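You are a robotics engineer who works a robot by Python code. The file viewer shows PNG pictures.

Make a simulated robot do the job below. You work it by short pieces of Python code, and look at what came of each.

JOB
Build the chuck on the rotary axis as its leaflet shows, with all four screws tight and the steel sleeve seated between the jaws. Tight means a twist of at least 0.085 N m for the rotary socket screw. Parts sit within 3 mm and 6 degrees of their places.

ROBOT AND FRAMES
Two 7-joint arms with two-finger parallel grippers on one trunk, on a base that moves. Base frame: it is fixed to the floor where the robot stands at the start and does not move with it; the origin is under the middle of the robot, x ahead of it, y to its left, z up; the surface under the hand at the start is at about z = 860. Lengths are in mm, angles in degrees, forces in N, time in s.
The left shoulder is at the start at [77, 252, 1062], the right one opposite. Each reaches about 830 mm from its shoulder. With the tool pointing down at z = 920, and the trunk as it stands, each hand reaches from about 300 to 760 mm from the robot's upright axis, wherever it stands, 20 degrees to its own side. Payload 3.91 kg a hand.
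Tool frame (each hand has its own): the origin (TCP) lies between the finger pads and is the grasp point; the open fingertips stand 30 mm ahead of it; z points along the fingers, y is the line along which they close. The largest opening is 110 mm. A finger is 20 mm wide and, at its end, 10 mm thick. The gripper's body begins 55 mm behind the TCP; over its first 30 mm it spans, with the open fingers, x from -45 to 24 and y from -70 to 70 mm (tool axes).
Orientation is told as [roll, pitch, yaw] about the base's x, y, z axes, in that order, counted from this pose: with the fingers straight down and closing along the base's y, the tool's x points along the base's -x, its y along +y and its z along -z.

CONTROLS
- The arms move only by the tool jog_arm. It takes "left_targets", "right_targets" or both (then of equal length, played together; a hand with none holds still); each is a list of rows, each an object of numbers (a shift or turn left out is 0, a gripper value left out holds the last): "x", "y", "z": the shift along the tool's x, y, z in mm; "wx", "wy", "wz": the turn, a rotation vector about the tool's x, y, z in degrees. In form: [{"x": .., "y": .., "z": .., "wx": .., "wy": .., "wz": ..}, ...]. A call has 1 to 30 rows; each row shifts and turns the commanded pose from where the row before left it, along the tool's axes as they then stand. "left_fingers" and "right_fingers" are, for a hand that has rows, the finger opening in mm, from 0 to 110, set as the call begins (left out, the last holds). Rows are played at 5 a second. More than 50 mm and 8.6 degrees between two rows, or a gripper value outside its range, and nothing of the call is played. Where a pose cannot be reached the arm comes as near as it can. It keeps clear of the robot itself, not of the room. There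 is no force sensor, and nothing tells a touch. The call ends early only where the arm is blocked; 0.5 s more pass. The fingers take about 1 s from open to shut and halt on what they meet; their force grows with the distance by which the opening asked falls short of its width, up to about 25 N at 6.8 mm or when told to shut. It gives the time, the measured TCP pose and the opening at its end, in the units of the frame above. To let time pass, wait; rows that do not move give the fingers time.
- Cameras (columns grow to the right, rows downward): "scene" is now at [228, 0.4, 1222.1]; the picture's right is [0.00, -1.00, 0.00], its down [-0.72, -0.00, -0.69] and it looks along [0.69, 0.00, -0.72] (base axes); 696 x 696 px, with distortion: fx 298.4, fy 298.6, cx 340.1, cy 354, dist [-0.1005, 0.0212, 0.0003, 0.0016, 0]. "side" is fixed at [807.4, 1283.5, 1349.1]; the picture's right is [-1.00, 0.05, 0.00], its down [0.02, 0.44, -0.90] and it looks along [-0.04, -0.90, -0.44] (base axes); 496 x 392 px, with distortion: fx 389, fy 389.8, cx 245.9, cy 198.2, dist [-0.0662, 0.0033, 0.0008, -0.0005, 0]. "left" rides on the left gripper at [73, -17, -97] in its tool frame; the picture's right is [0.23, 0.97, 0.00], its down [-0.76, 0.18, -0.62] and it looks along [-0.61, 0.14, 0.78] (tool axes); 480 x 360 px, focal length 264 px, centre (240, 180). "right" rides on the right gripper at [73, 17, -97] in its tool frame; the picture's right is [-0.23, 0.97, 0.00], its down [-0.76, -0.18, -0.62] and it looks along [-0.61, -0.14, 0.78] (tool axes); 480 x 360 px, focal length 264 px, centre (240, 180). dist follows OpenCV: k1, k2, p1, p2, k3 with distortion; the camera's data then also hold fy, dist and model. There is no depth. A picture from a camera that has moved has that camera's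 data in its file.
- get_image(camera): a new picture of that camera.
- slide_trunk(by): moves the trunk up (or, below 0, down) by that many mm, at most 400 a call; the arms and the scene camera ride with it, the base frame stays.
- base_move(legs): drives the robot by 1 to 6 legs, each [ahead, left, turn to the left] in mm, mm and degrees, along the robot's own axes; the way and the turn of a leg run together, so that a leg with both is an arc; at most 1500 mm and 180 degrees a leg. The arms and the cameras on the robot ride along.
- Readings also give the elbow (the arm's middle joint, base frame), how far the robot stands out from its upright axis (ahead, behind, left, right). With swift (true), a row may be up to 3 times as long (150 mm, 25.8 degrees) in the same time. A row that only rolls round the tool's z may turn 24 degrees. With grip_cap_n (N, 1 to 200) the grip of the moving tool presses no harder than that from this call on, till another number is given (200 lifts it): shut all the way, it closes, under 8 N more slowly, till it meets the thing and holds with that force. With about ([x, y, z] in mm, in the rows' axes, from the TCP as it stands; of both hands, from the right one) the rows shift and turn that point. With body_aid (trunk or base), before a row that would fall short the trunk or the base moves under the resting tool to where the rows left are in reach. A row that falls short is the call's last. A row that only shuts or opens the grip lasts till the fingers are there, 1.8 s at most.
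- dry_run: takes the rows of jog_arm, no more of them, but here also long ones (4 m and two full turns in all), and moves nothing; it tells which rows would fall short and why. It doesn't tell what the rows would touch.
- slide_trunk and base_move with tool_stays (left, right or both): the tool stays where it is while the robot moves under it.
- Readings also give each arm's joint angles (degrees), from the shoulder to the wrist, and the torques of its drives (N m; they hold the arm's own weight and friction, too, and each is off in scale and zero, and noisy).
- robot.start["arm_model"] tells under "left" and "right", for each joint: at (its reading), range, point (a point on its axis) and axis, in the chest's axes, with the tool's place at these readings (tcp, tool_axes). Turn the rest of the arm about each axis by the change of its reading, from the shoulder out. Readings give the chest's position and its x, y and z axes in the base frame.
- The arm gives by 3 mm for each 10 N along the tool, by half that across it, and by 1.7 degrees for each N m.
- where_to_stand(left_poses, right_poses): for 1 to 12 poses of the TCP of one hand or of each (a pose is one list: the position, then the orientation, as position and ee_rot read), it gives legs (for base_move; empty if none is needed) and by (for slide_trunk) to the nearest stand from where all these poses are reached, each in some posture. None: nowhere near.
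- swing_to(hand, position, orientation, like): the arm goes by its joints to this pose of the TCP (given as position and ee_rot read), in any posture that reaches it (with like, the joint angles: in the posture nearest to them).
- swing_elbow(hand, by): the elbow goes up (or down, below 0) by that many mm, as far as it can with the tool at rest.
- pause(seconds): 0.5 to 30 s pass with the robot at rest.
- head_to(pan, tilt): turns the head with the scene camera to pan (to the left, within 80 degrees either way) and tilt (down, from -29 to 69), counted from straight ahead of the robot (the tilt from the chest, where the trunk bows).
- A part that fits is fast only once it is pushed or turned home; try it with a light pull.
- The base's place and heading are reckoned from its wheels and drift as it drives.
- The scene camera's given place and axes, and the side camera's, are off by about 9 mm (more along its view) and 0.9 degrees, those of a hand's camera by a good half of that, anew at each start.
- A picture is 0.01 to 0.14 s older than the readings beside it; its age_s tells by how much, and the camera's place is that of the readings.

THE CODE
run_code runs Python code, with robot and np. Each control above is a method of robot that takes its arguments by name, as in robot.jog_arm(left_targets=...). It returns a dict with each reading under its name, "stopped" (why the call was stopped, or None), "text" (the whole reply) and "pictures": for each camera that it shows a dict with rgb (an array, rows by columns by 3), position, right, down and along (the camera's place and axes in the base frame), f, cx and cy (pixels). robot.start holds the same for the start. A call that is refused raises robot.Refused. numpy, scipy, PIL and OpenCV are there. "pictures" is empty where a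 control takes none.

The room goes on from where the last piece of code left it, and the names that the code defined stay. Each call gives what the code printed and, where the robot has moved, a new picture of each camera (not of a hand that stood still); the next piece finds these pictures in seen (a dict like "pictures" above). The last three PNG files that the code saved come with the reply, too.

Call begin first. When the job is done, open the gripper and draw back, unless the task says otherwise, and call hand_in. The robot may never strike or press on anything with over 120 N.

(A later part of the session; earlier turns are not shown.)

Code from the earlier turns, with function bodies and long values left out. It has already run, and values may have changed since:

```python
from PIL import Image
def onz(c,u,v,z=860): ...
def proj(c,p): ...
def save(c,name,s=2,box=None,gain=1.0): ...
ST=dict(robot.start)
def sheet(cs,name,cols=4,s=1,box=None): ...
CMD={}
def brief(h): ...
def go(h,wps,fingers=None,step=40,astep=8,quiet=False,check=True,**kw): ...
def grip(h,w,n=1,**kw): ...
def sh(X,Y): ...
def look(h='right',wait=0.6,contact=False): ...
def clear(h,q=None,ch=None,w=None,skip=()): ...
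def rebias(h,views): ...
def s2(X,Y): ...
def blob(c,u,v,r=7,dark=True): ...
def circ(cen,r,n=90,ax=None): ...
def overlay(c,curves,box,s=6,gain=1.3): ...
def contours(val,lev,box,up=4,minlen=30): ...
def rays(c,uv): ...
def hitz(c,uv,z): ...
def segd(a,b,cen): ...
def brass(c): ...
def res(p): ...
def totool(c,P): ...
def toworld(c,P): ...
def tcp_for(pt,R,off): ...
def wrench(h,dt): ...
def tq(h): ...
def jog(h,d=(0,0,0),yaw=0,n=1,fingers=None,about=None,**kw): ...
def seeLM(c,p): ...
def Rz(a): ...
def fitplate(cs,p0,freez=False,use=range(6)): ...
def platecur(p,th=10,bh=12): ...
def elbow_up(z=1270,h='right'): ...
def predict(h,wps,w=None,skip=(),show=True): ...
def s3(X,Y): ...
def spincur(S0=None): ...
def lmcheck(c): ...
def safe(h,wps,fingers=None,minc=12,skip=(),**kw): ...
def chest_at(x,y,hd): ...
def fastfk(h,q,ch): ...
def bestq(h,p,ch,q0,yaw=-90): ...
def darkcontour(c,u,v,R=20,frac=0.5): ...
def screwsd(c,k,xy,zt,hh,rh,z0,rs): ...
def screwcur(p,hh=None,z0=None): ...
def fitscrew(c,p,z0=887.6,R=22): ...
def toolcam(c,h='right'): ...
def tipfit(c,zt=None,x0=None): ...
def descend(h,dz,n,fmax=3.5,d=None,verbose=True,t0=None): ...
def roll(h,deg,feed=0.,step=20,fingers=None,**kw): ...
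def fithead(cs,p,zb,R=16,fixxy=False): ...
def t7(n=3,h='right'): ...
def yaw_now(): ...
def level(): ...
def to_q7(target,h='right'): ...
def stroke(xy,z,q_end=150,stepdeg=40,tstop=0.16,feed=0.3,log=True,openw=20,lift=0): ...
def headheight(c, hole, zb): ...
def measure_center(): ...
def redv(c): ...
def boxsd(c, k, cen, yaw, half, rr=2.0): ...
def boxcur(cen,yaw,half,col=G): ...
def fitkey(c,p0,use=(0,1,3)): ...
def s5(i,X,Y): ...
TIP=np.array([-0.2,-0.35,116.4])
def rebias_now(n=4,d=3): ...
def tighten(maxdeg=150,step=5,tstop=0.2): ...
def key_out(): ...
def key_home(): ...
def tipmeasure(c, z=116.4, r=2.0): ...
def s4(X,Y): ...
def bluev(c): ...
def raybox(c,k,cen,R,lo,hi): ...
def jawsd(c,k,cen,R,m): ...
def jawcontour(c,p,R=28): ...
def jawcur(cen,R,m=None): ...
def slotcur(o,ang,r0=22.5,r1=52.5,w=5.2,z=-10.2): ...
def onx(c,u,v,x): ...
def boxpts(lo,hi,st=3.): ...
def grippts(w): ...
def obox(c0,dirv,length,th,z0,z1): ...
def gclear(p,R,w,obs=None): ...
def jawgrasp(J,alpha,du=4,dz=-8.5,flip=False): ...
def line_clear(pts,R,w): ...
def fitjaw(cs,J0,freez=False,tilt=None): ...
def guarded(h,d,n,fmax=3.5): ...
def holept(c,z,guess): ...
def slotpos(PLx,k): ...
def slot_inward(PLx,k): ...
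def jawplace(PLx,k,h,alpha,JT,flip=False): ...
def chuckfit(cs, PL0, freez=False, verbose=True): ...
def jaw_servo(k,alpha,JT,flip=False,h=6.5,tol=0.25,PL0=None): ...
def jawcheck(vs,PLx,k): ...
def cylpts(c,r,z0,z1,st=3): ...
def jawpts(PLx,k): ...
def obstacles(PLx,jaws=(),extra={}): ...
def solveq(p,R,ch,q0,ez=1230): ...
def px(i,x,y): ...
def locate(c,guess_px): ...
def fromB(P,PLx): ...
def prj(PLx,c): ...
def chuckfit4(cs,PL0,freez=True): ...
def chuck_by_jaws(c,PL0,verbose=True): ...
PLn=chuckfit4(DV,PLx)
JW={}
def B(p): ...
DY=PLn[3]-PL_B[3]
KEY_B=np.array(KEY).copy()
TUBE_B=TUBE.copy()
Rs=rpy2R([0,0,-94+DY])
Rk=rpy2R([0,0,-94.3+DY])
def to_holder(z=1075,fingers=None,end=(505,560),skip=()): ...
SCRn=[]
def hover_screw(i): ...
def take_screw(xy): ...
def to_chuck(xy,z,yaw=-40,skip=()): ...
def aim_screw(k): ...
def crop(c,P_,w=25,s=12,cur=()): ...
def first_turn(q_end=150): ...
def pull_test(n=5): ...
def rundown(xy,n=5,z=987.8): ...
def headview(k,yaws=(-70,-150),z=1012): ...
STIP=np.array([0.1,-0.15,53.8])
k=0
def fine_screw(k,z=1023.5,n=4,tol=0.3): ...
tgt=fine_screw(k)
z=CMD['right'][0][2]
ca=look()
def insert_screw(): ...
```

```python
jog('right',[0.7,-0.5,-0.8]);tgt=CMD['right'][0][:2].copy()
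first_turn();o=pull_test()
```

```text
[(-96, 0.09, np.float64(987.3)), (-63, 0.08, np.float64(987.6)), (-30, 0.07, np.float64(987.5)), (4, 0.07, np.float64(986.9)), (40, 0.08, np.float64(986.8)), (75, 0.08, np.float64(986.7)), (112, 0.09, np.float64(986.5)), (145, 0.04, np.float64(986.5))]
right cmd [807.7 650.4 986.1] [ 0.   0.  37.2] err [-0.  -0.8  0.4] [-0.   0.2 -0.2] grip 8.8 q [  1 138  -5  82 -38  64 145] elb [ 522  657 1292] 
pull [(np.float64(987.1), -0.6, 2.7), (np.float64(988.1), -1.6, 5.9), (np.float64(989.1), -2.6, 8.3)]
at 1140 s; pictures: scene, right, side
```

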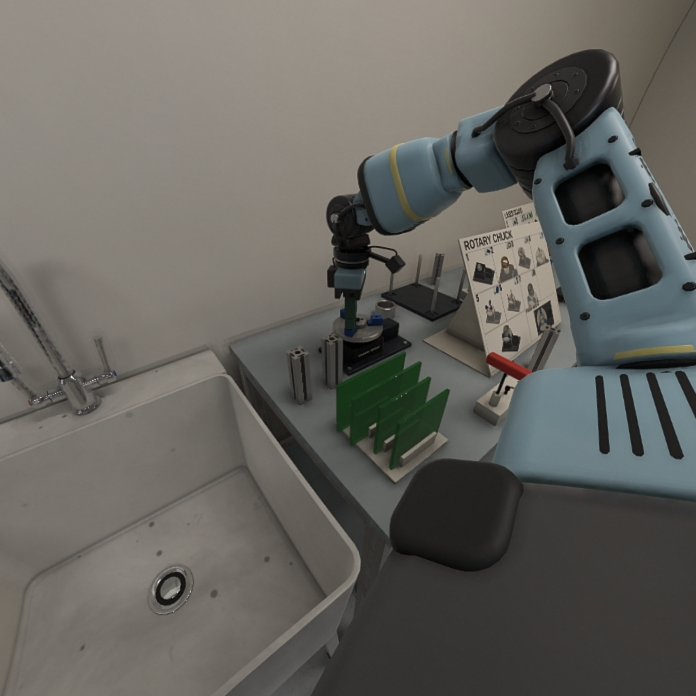

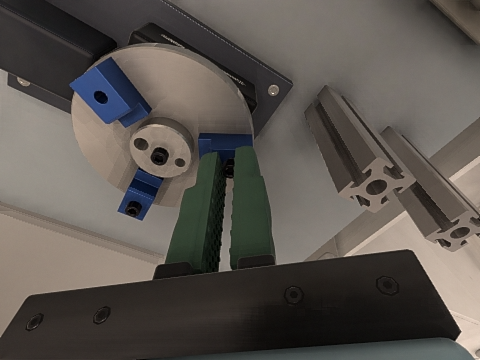

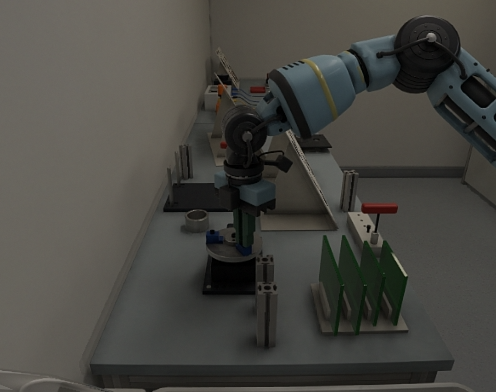

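```python
def rundown(xy,n=5,z=988.0):
    tot=0
    for i in range(n):
        grip('right',20);jog('right',[0,0,1.5]);to_q7(-145);rebias_now(n=2,d=2)
        t,stop=stroke(xy,z,tstop=0.135);tot+=t
        if stop: break
    return tot,stop
jog('right',[0,0,986.6-CMD['right'][0][2]])
print(rundown(np.array([807.9,650.3]),n=4));brief('right')
```

```text
bias [0.55 0.19 1.84] [0.03 0.1  0.1 ] [ 0.   0.1 -0.1]
grip 8.7 8.7 turned 308 t7 [0.03, 0.03, -0.02, 0.07, 0.08, 0.06, 0.0, 0.03] err [-0.4  0.  -1.1] [ 0.  -0.2 -0.2]
bias [ 0.5  -0.18 -0.32] [ 0.07 -0.12 -0.2 ] [-0.1 -0.1  0.2]
grip 8.4 8.4 turned 308 t7 [0.07, 0.09, 0.04, 0.07, 0.07, 0.06, 0.07, 0.0] err [-0.6 -1.2  0.4] [-0.   0.  -0.1]
bias [-0.56 -0.47  0.42] [ 0.13  0.07 -0.  ] [-0.1  0.1  0. ]
grip 8.3 8.2 turned 307 t7 [0.0, 0.09, 0.07, 0.08, 0.05, 0.09, 0.0, 0.0] err [-0.1 -0.6 -0.9] [-0.3  0.   0.1]
bias [ 0.34  0.47 -0.12] [ 0.14 -0.04 -0.25] [-0.15 -0.    0.25]
grip 8.7 8.4 turned 307 t7 [-0.02, 0.07, 0.05, 0.09, 0.11, 0.11, 0.12, 0.15] err [ 0.6 -1.2 -0.2] [-0.2 -0.   0.3]
(1229.2, True)
right cmd [807.9 650.3 987.7] [ 0.  0. 36.] err [ 0.6 -1.2 -0.2] [-0.2 -0.   0.3] grip 8.4 q [  2 134  -1  82 -43  66 149] elb [ 518  646 1285]
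at 1203 s; pictures: scene, side
```

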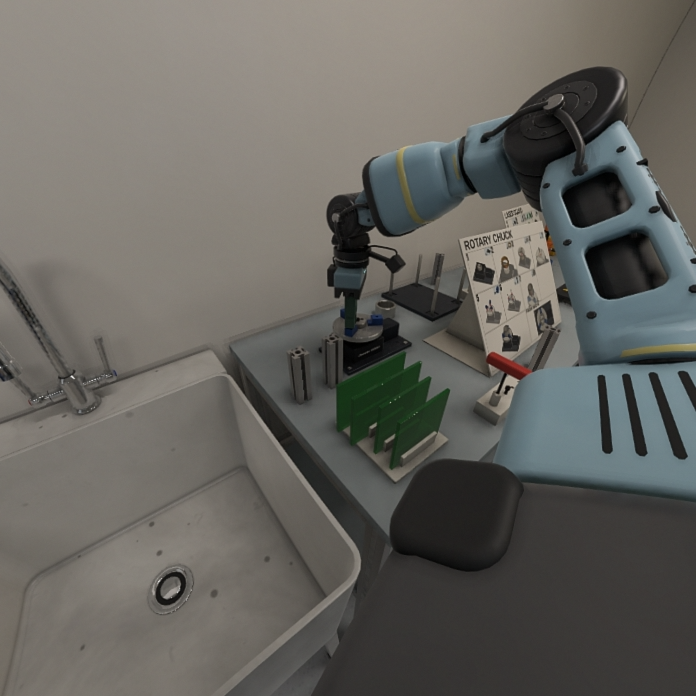

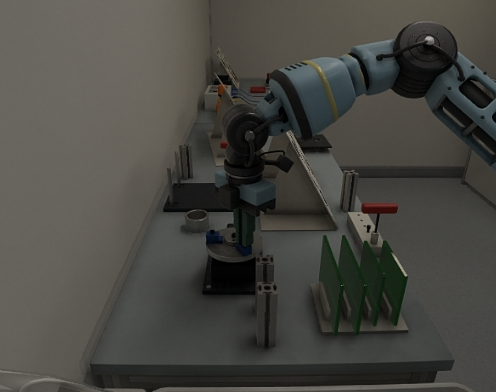

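```python
grip('right',24);jog('right',[0,0,45],n=3);to_q7(0)
safe('right',[([800,640,1060],Rs)],fingers=34,step=20,quiet=True);c_two=look()
to_holder(1040,fingers=34,end=(500,512))
s=SCRn[0]
safe('right',[([502.2,499,960],Rs)],step=12,skip=['key'],quiet=True)
rebias_now(d=2);c=look();f,r=fitscrew(c,s,R=16);print(f,r)
HH=[onz(c,*blob(c,*proj(c,np.r_[q[:2],887.6]),r=6),887.6) for q in SCRn[1:]];print(HH)
kk,r=fitkey(c,np.r_[B(KEY_B[:3]),KEY_B[3]+DY]);print('key',kk,r)
save(c,'a.png',s=2,gain=1.3);save(c_two,'b.png',s=2,gain=1.3)
```

```text
right cmd [ 501.4  496.9 1040. ] [  0.    0.  -95.5] err [ 1.3 -1.8  0.3] [-0.2 -0.4  0.1] grip 34.3 q [ 86 139 -60 111 -65  86 -94] elb [ 203  576 1235] 
bias [ 0.22 -1.84  0.87] [-0.31 -0.12  0.1 ] [-0.15 -0.3  -0.1 ]
[504.44 526.23 904.38] 0.07562111660810267
[array([501.39, 498.35, 887.6 ]), array([498.4 , 470.52, 887.6 ])]
key [508.27 571.82 973.73  -6.05] 0.7566817239565993
at 1221 s; pictures: scene, right, side, a.png, b.png
```

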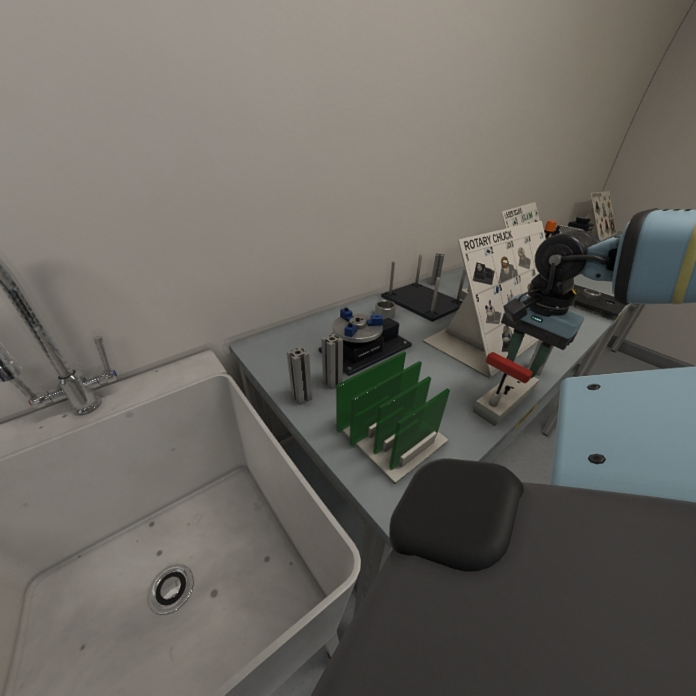

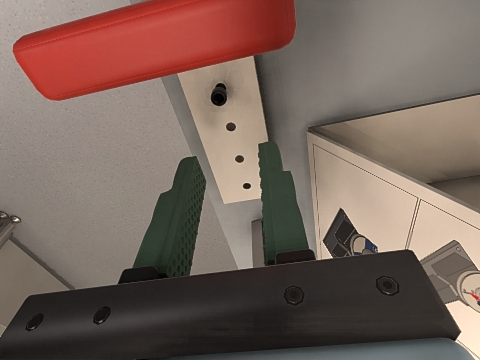

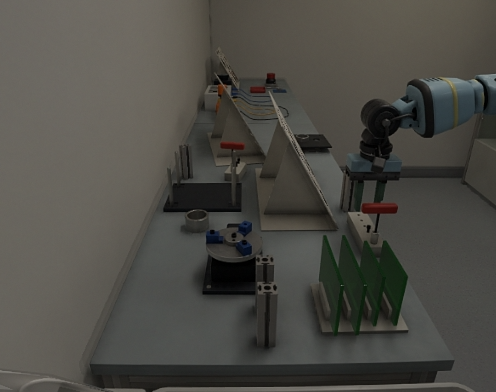

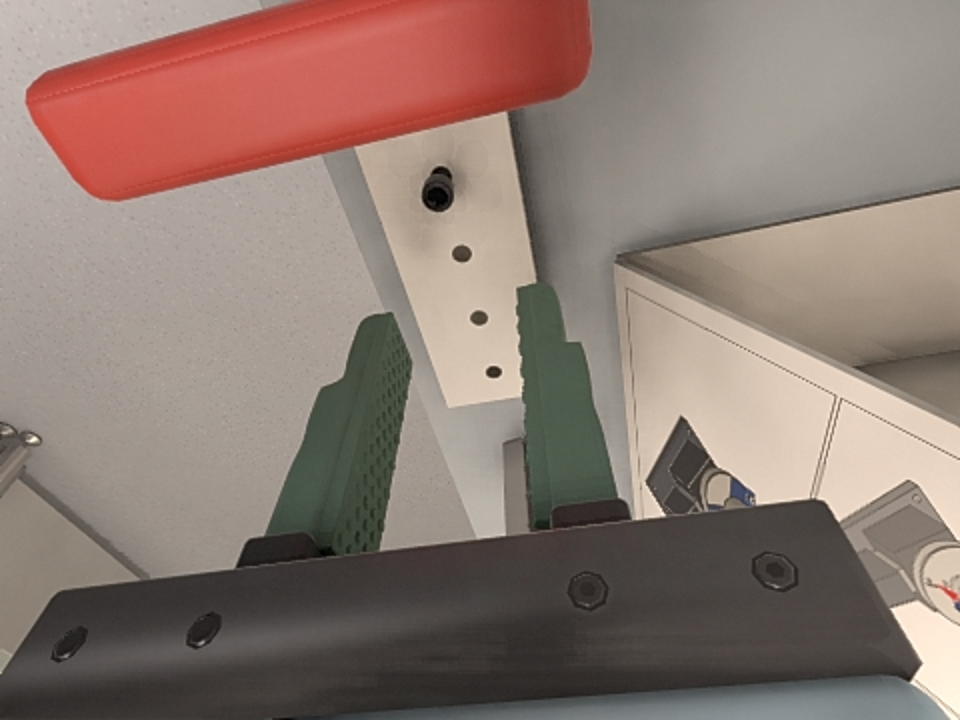

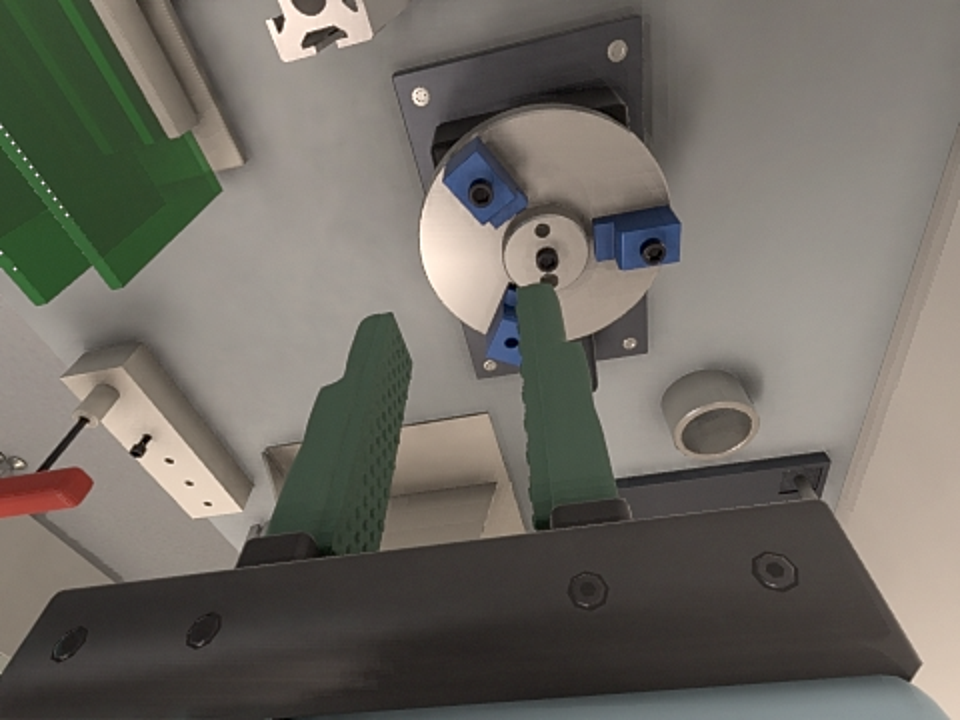

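```python
s0=f.copy()
go('right',[([*s0[:2],950],Rs)],step=6,quiet=True)
assert guarded('right',[0,0,-12],4)
for it in range(3):
    c=look();hs=[onz(c,*blob(c,*proj(c,q),r=6),887.6) for q in HH];sh=np.mean([a-b for a,b in zip(hs,HH)],0)
    d=(s0+sh)-toworld(c,[0,0,c['P'][2]-s0[2]])[0];print([(a-b).round(2) for a,b in zip(hs,HH)],'off',d.round(2))
    if np.linalg.norm(d[:2])<0.35: break
    jog('right',[d[0]*.8,d[1]*.8,2]);jog('right',[0,0,-2])
brief('right')
Image.fromarray(overlay(c,screwcur(s0+sh)+[(q+sh,(255,255,0)) for q in HH],np.array([130,60,330,230]),s=5,gain=1.5)).save('a.png')
```

```text
[ 0.1 -0.5 -0.3] [-0.2  0.5 -0.3] [ 1.2 -0.2  0.6] 
[array([-1.48,  1.74,  0.  ]), array([0.73, 0.17, 0.  ])] off [-0.14  1.04 -0.  ]
[array([-1.52,  1.76,  0.  ]), array([-0.  , -0.34,  0.  ])] off [-0.62 -0.29 -0.  ]
[array([-1.74,  1.18,  0.  ]), array([-0.21, -0.52,  0.  ])] off [-0.31 -0.58 -0.  ]
right cmd [503.6 526.4 938. ] [  0.   -0.  -95.5] err [ 1.  -0.1 -0. ] [0.  0.2 0.2] grip 34.3 q [ 89 135 -75 121 -75  72 -86] elb [ 209  562 1214]
at 1230 s; pictures: scene, right, side, a.png
```

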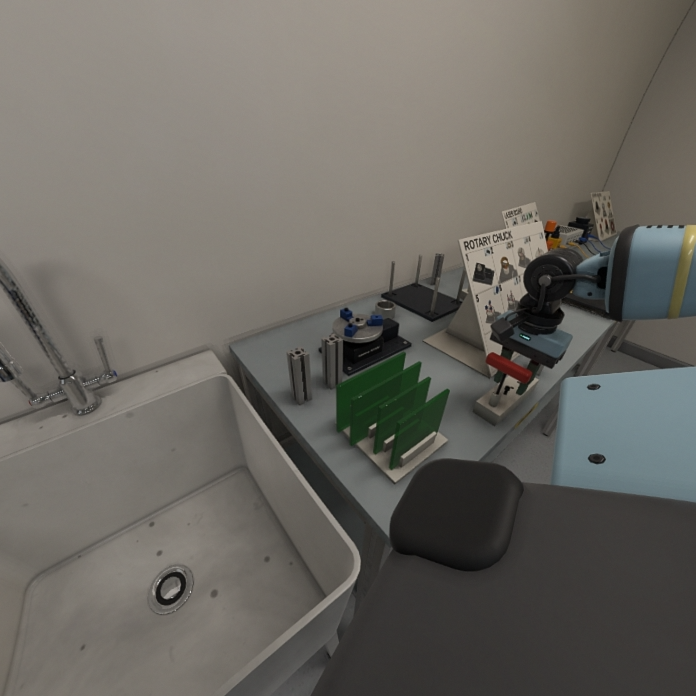

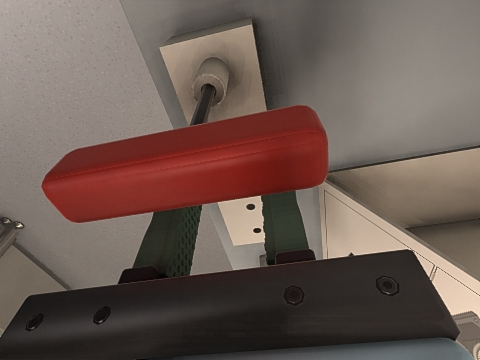

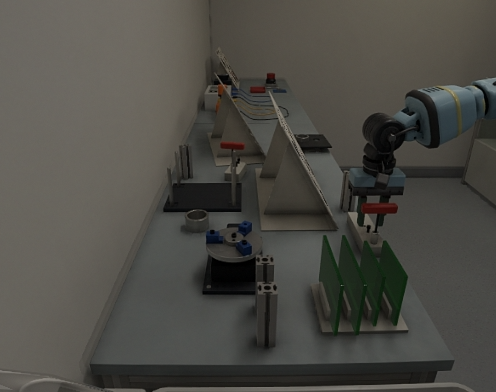

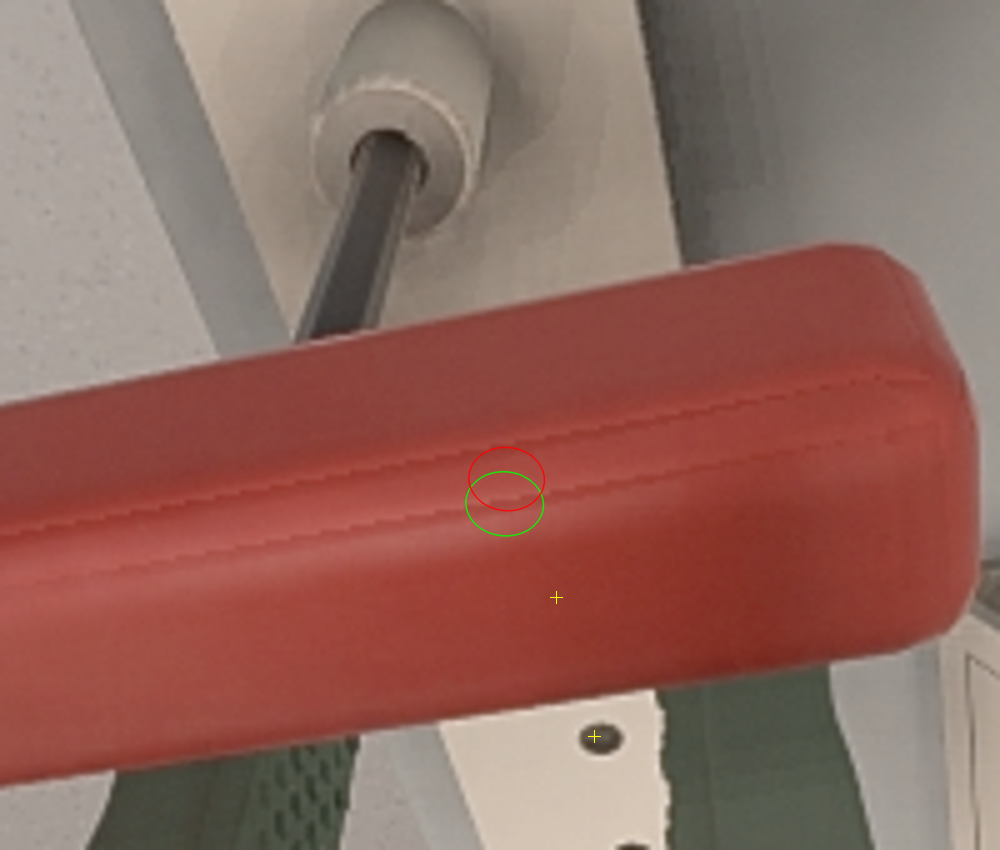

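```python
xy=[504.5,526.0]
go('right',[([*xy,939],Rs)],fingers=20,step=3,quiet=True,check=False)
assert guarded('right',[0,0,-12],6)
print(grip('right',13),grip('right',0,n=3));brief('right')
assert ST['right_grip_width']>7
assert guarded('right',[0,0,24],8)
go('right',[([*xy,985],Rs),([xy[0]-2,xy[1]-25,1015],Rs)],step=12,quiet=True,check=False)
c2=look();cur=[(circ([0,0,22.6],4.5),(0,255,0)),(circ([0,0,53.6],2.5),(255,0,0))]
Image.fromarray(overlay(toolcam(c2),cur,np.array([195,115,265,200]),s=9,gain=1.8)).save('a.png')
```

```text
[-0.2  0.1 -0. ] [0.  0.1 0.1] [-0.2  0.   0. ] [ 0.1 -0.  -0.1] [0. 0. 0.] 
13.0 9.2
right cmd [504.5 526.  927. ] [  0.   -0.  -95.5] err [ 0.3 -0.9  0.3] [-0.1  0.3  0.2] grip 9.2 q [ 88 135 -76 121 -76  71 -85] elb [ 216  556 1214] 
[ 0.1 -0.4  0.2] [ 0.1  0.2 -0.1] [-0.3 -0.2  0.5] [-0.1  0.  -0.8] [0.1 0.1 1.2] [ 0.3 -0.3 -0.4] [-0.1 -0.4 -0.5]
at 1242 s; pictures: scene, right, side, a.png
```

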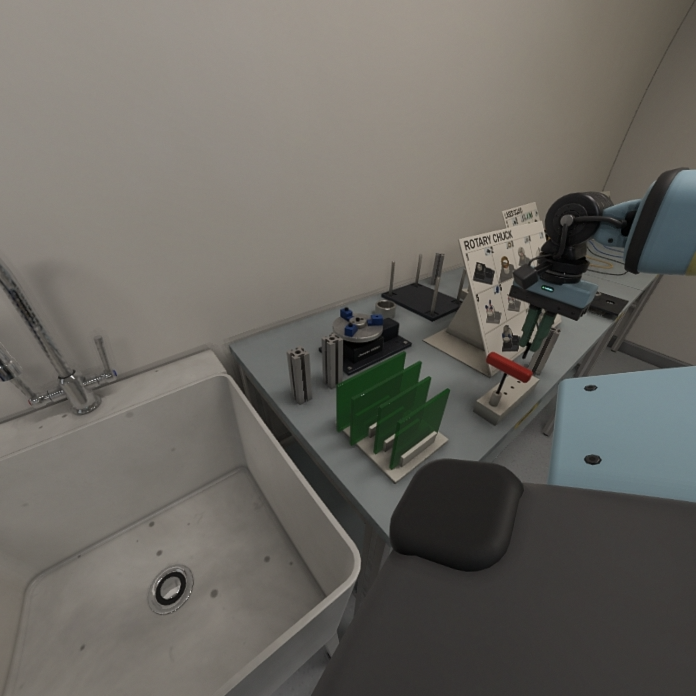

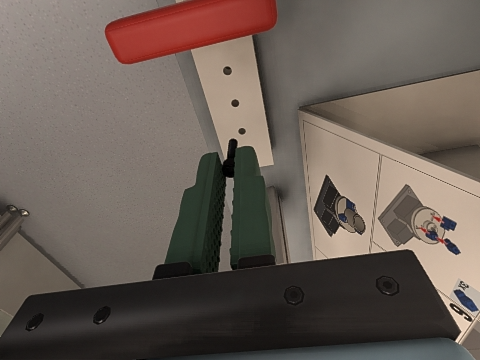

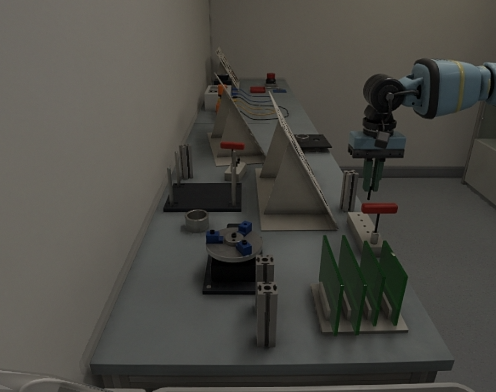

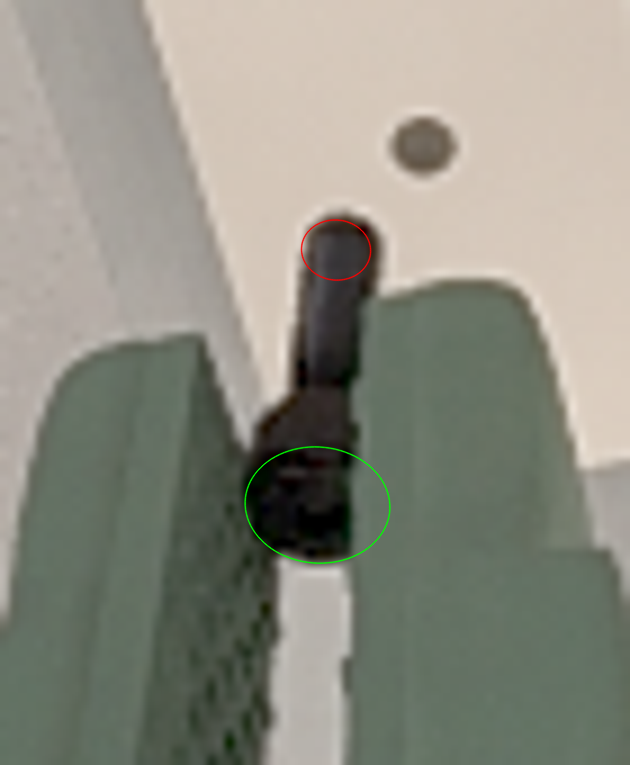

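```python
STIP=np.array([0.4,0.4,53.7])
k=2
to_chuck(JW[k][:2],1026,yaw=-40)
rebias_now(d=2);go('right',[(CMD['right'][0],level())],quiet=True,check=False)
tgt=fine_screw(k,n=5)
p=np.r_[tgt,986];predict('right',[(p,[0,0,y]) for y in(-40,-110,-180,110,40)],w=20)
z=CMD['right'][0][2];jog('right',[0,0,1012.5-z],n=4);ca=look()
Image.fromarray(crop(ca,JW[k],cur=[(circ(toworld(ca,STIP)[0]-[0,0,3],2.5),(255,0,0))])).save('a.png');print(tgt,slotpos(PLn,k))
```

```text
right cmd [ 798.5  576.2 1026. ] [  0.   0. -40.] err [ 2.2  1.1 -0.8] [0.2 0.2 0.1] grip 9.2 q [   4  119   13   72  -60   84 -138] elb [ 491  589 1234] 
bias [ 0.8   0.41 -0.53] [0.19 0.23 0.  ] [ 0.   0.3 -0. ]
hole [799.01 575.44 955.8 ] off [-0.5  -1.46]
hole [798.2  575.69 955.8 ] off [-0.6  -0.09]
hole [799.25 575.58 955.8 ] off [0.87 0.06]
hole [798.85 575.48 955.8 ] off [-0.46 -0.05]
hole [798.6  575.72 955.8 ] off [-0.39  0.12]
pred q [ -4 146 -27  74 -10  60 116] elb [ 543.  695. 1302.] ikerr 0.0 {'leaf1': (50, 'cam'), 'joint2': (0, 'limit')}
[798.43 575.45] [798.52 576.68 933.8 ]
at 1262 s; pictures: scene, right, side, a.png
```

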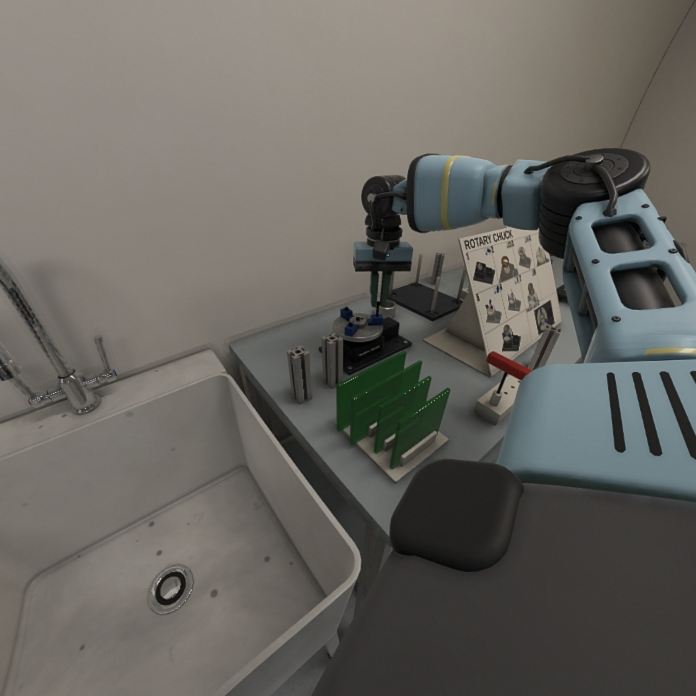

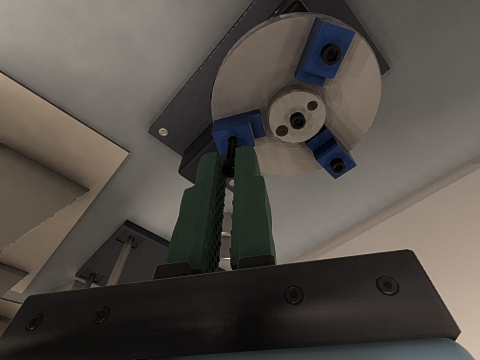

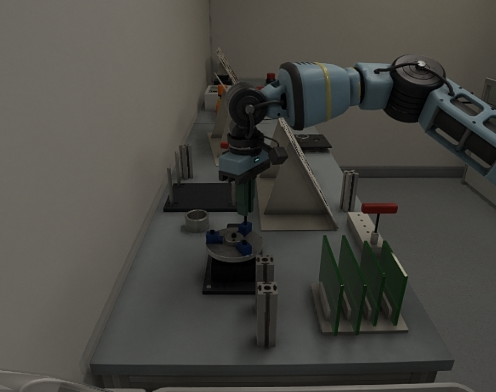

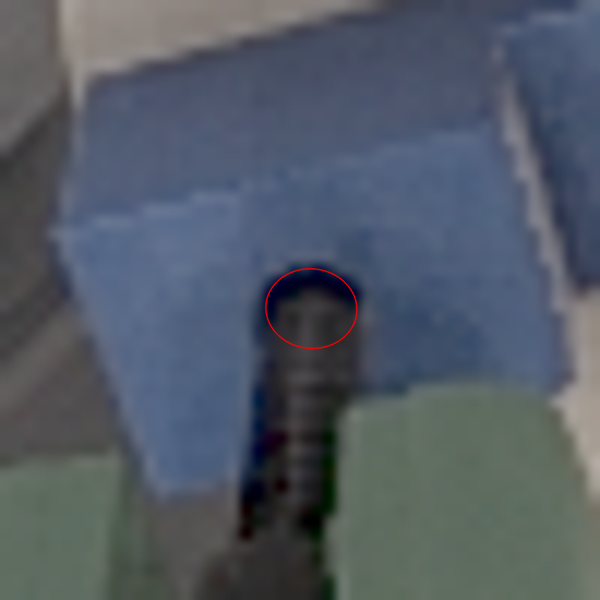

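```python
cb=insert_screw()
```

```text
z1011.5 ez0.3 F(0.0 0.0 0.0) | z1010.5 ez0.1 F(-0.1 0.2 0.1) | z1009.5 ez-0.6 F(0.0 0.1 -0.0) | z1008.5 ez-0.9 F(0.1 0.1 0.1) | z1007.5 ez0.0 F(0.1 -0.2 0.9) | z1006.5 ez-0.9 F(-0.3 0.3 0.1) | z1005.5 ez0.9 F(0.3 0.2 -0.0) | 
z1003.5 ez-0.1 F(0.0 0.0 0.0) | z1001.5 ez-0.5 F(-0.3 -0.1 0.1) | z999.5 ez0.5 F(0.2 0.2 -0.4) | z997.5 ez0.2 F(-0.6 -0.1 0.2) | z995.5 ez0.4 F(-0.4 -0.2 0.2) | z993.5 ez0.1 F(0.4 0.2 -0.3) | z991.5 ez0.7 F(-1.3 -0.1 0.7) | 
z990.5 ez0.5 F(0.0 0.0 0.0) | z989.5 ez0.4 F(0.3 -0.7 0.4) | z988.5 ez0.3 F(-0.9 0.3 0.2) | z987.5 ez0.8 F(-3.8 -1.4 0.3) | z986.5 ez1.8 F(-1.5 -1.0 -1.8) | z985.5 ez2.8 F(-0.9 -0.6 -4.1) | contact

right cmd [798.4 575.4 985.5] [  0.   0. -40.] err [-0.1  0.2  2.8] [-0.  -0.4  0.1] grip 9.2 q [   3  117   12   75  -62   79 -136] elb [ 491  583 1220] 
[797.96 575.5  988.1 ]
at 1271 s; pictures: scene, right, side
```

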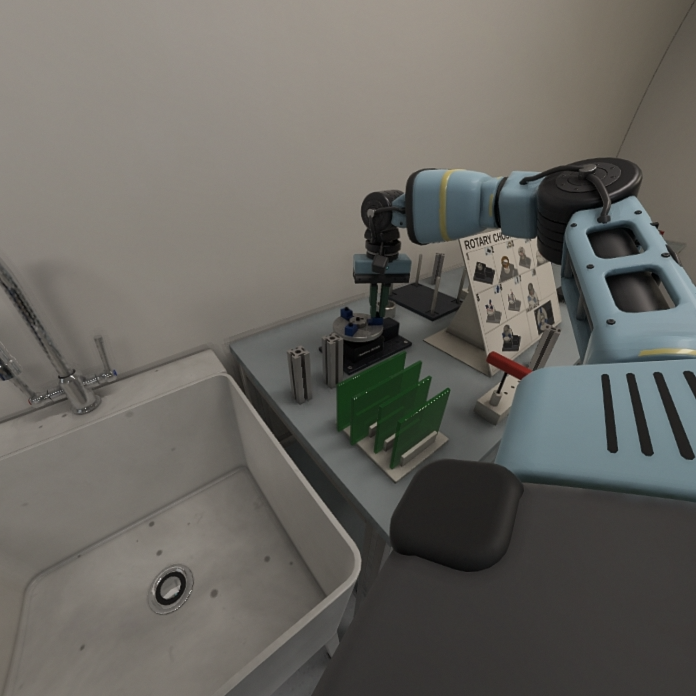

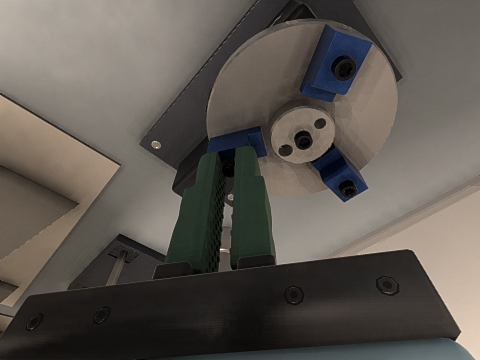

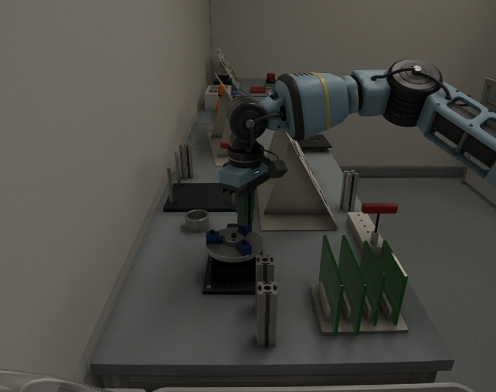

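```python
jog('right',[-0.2,0.5,1.2]);tgt=CMD['right'][0][:2].copy()
first_turn();o=pull_test()
assert o[-1][2]>5
jog('right',[0,0,986.8-CMD['right'][0][2]])
print(rundown(np.array([798.3,576.0]),n=4));brief('right')
```

```text
[(-102, 0.07, np.float64(988.0)), (-68, 0.07, np.float64(987.9)), (-34, 0.07, np.float64(987.8)), (-2, 0.07, np.float64(987.7)), (29, 0.09, np.float64(987.6)), (66, -0.01, np.float64(987.5)), (102, 0.1, np.float64(987.0)), (137, 0.03, np.float64(986.9)), (150, 0.07, np.float64(986.8))]
right cmd [798.2 575.9 986. ] [ 0.   0.  16.7] err [0.7 0.9 0.8] [-0.3  0.   0. ] grip 9.2 q [  0 139 -17  75 -27  63 150] elb [ 526  658 1289] 
pull [(np.float64(987.0), -0.2, 3.4), (np.float64(988.0), -1.2, 5.8), (np.float64(989.0), -2.2, 8.8)]
bias [-0.28 -0.12  0.86] [ 0.03 -0.25  0.1 ] [-0.15 -0.2  -0.1 ]
grip 8.7 8.7 turned 312 t7 [0.03, 0.08, 0.06, 0.08, 0.06, 0.09, 0.01, 0.0] err [ 0.3  0.3 -1.1] [-0.   0.1  0.1]
bias [ 0.04  1.14 -0.11] [-0.2   0.05  0.2 ] [ 0.2  -0.05 -0.2 ]
grip 8.5 8.5 turned 311 t7 [-0.01, 0.03, 0.02, 0.02, 0.05, 0.06, 0.05, 0.08] err [0.8 0.  0.1] [ 0.2  0.2 -0. ]
bias [-0.43 -0.26  0.6 ] [ 0.14  0.04 -0.5 ] [-0.1  0.1  0.5]
grip 8.6 8.6 turned 310 t7 [0.0, 0.0, 0.03, 0.07, 0.02, 0.06, -0.01, 0.0] err [-1.1 -0.8 -0.8] [-0.  -0.   0.1]
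bias [-0.2  -0.18 -0.09] [-0.14 -0.04  0.4 ] [ 0.1 -0.1 -0.4]
grip 8.5 8.2 turned 280 t7 [-0.02, 0.08, 0.07, 0.1, 0.04, 0.12, 0.14] err [0.9 0.9 0.4] [ 0.1 -0.1 -0.1]
(1213.0, True)
right cmd [798.3 576.  987.7] [-0.   0.  51.4] err [0.9 0.9 0.4] [ 0.1 -0.1 -0.1] grip 8.2 q [  3 132 -10  74 -38  68 122] elb [ 512  631 1275]
at 1343 s; pictures: scene, right, side
```

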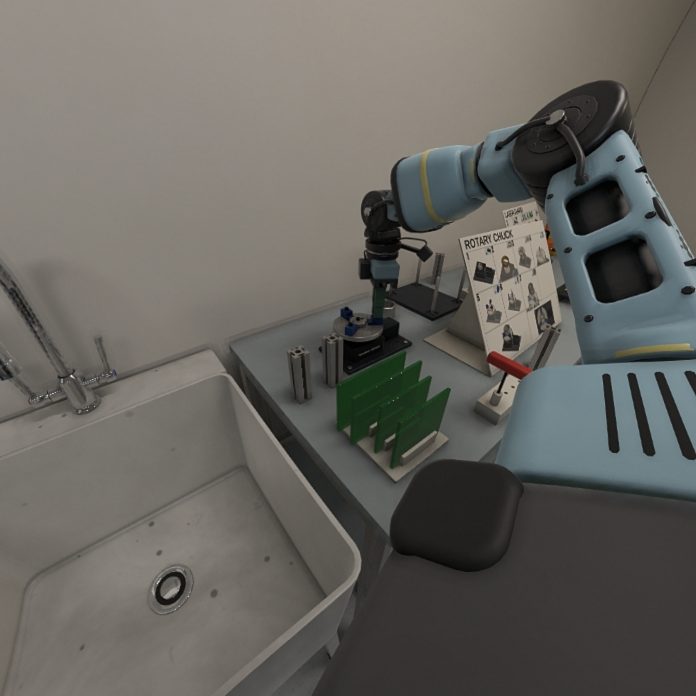

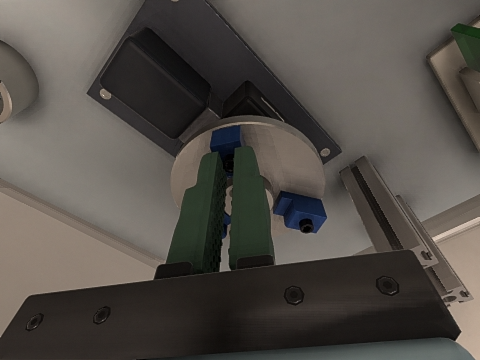

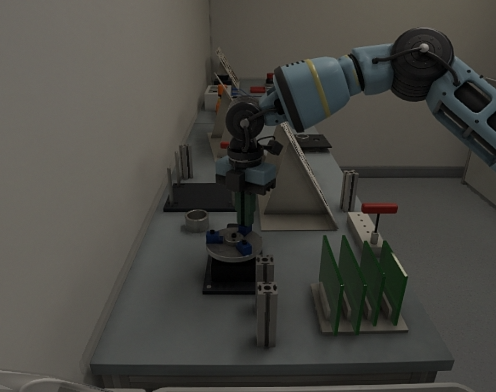

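```python
grip('right',24);jog('right',[0,0,45],n=3);to_q7(0)
TV=[]
safe('right',[([815,600,1030],[0,0,-130])],fingers=98,step=20,quiet=True);TV.append(look())
safe('right',[([815,615,1030],[0,0,-70])],step=20,quiet=True);TV.append(look())
rebias('right',TV);sheet(TV,'b.png',cols=2,s=2)
to_holder(1050,fingers=98,end=(505,587))
KEY=np.r_[B(KEY_B[:3]),KEY_B[3]+DY,KEY_B[4:]];TUBE=B(TUBE_B);print(KEY,TUBE)
safe('right',[([*KEY[:2],1022],Rk)],step=12,skip=['key'],quiet=True)
rebias_now(d=2);c=look();kk,r=fitkey(c,KEY[:4]);print('key',kk,r,'tool',totool(c,kk[:3]));print(clear('right',w=98,skip=['key']))
save(c,'a.png',s=2,gain=1.3)
```

```text
bias [-0.64  0.04  1.03] [ 0.09 -0.04 -0.2 ] [0.   0.05 0.2 ]
right cmd [ 508.4  571.7 1050. ] [  0.    0.  -95.5] err [1.2 0.1 0.6] [-0.2  0.  -0.1] grip 98.0 q [ 89 138 -53 123 -63  89 -80] elb [ 204  574 1227] 
[508.22 571.81 973.73  -5.77  37.18   8.47   8.77] [509.66 571.75 916.  ]
bias [ 0.81 -0.32 -0.06] [-0.16  0.17  0.25] [ 0.15 -0.18 -0.25]
key [509.61 572.6  973.73  -5.79] 0.06880417238551084 tool [[ 1.3   0.72 48.18]]
{'leaf1': (112, 'body'), 'leaf2': (581, 'body'), 'post1': (237, 'finger'), 'post2': (271, 'cam'), 'panes': (88, 'finger'), 'post3': (187, 'body'), 'wall': (465, 'body'), 'tap': (479, 'upper'), 'rods': (268, 'body'), 'orange': (1161, 'body'), 'bush': (1054, 'body')}
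at 1361 s; pictures: scene, right, side, b.png, a.png
```

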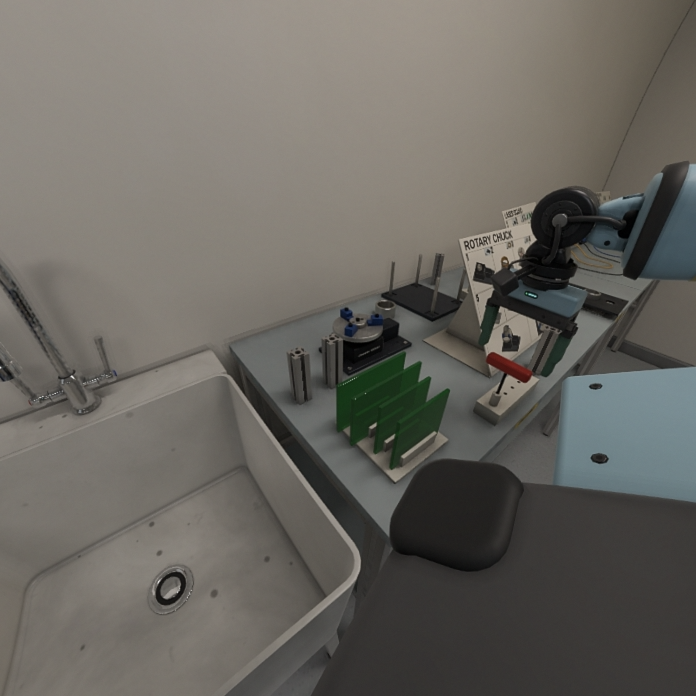

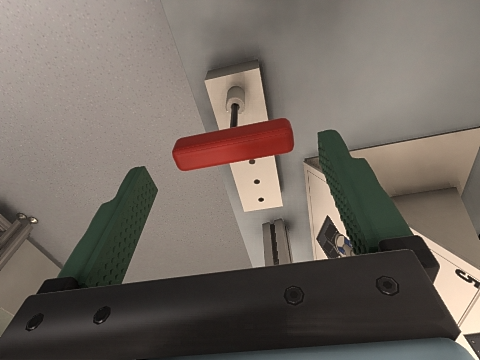

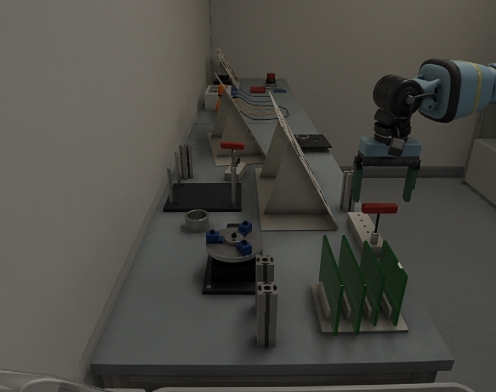

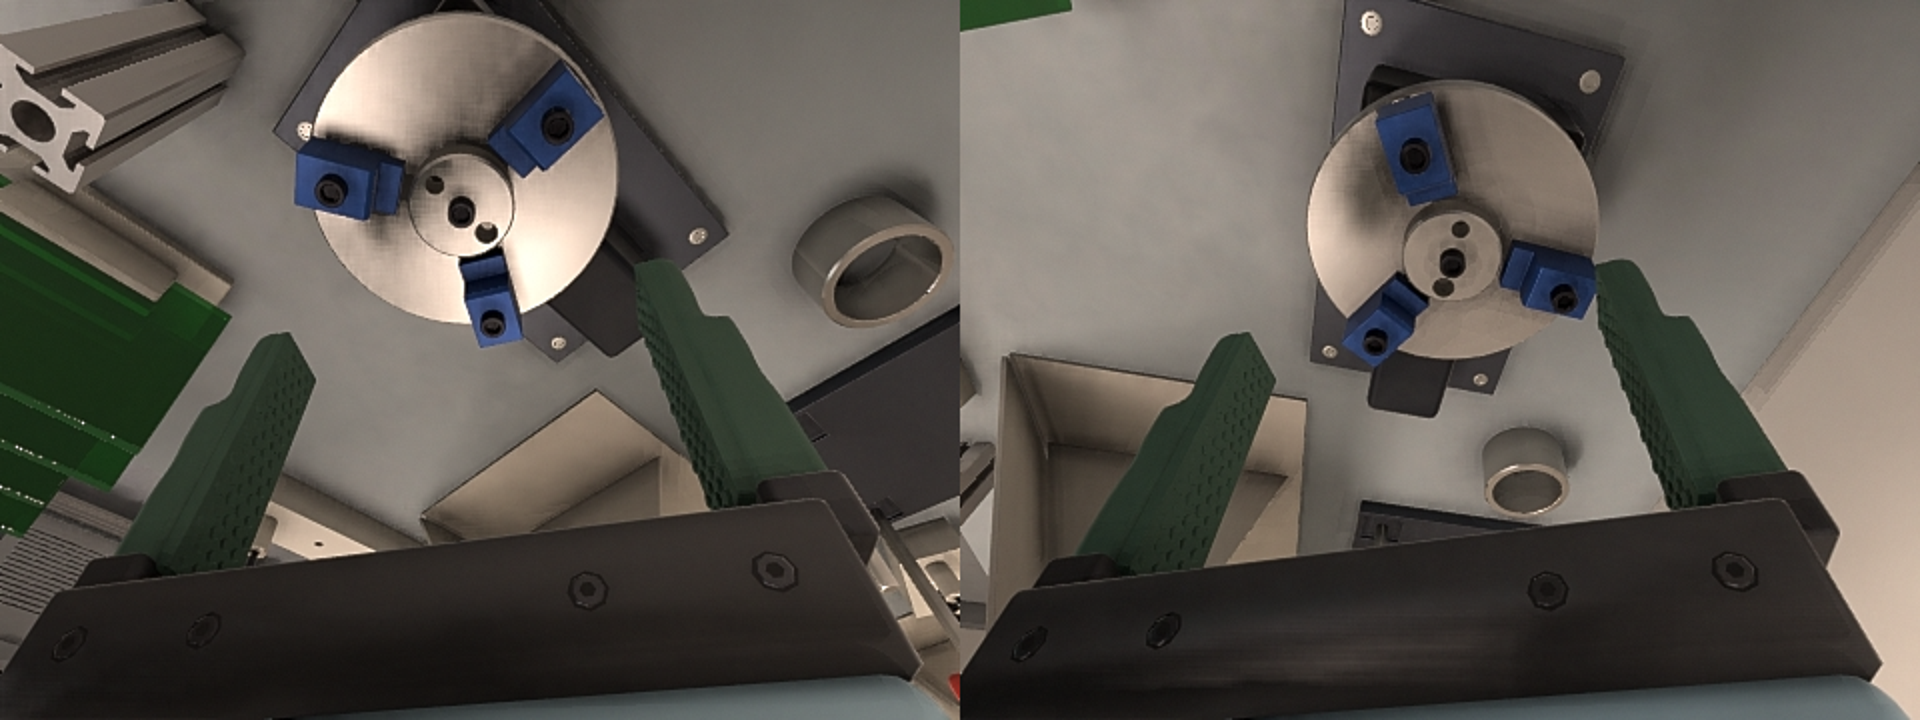

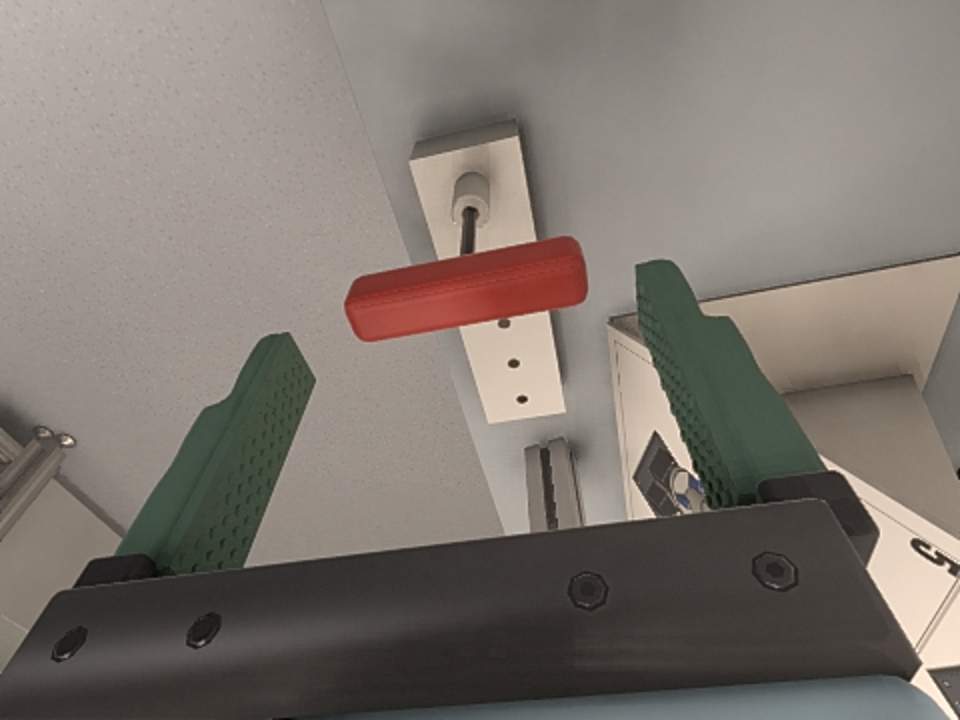

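```python
go('right',[([*kk[:2],1012],Rk)],step=5,quiet=True)
assert guarded('right',[0,0,-32],8)
c=look();k2,r=fitkey(c,kk);d=k2[:3]-toworld(c,[0,0,c['P'][2]-k2[2]])[0];print('key',k2,r,'off',d)
if np.linalg.norm(d[:2])>0.5: jog('right',[d[0]*.8,d[1]*.8,2]);jog('right',[0,0,-2])
print(grip('right',79),grip('right',62,n=3));brief('right')
KEYPOSE=CMD['right']
assert guarded('right',[0,0,24],6)
jog('right',[0,0,60],n=5)
c=look();print(tipmeasure(c),TIP)
Image.fromarray(overlay(toolcam(c),[(circ(TIP,2),(255,0,0))],np.array([190,70,290,170]),s=8,gain=1.6)).save('a.png')
```

```text
[2.7 0.8 0.2] [-1.7  1.2 -0.8] [-0.  -0.   0.2] [ 0.8 -0.3 -0.9] [-0.6  0.8  1. ] [0.2 0.3 1.3] [-0.  -0.2 -2.5] 
key [509.65 572.77 973.73  -5.88] 0.04183927886234562 off [-0.09  0.16 -0.  ]
79.2 75.3
right cmd [509.6 572.6 980. ] [  0.   -0.  -95.8] err [ 0.9 -0.3 -0.1] [ 0.2 -0.2 -0.2] grip 75.3 q [ 91 136 -65 128 -71  80 -77] elb [ 205  564 1213] 
[-0.2 -0.1 -0.6] [0.4 0.1 1.9] [ 0.6 -0.9 -1.1] [-1.5  0.8 -1.2] [-0.9 -1.4  0.8] 
[ -0.8   -0.61 116.4 ] [ -0.2   -0.35 116.4 ]
at 1374 s; pictures: scene, right, side, a.png
```

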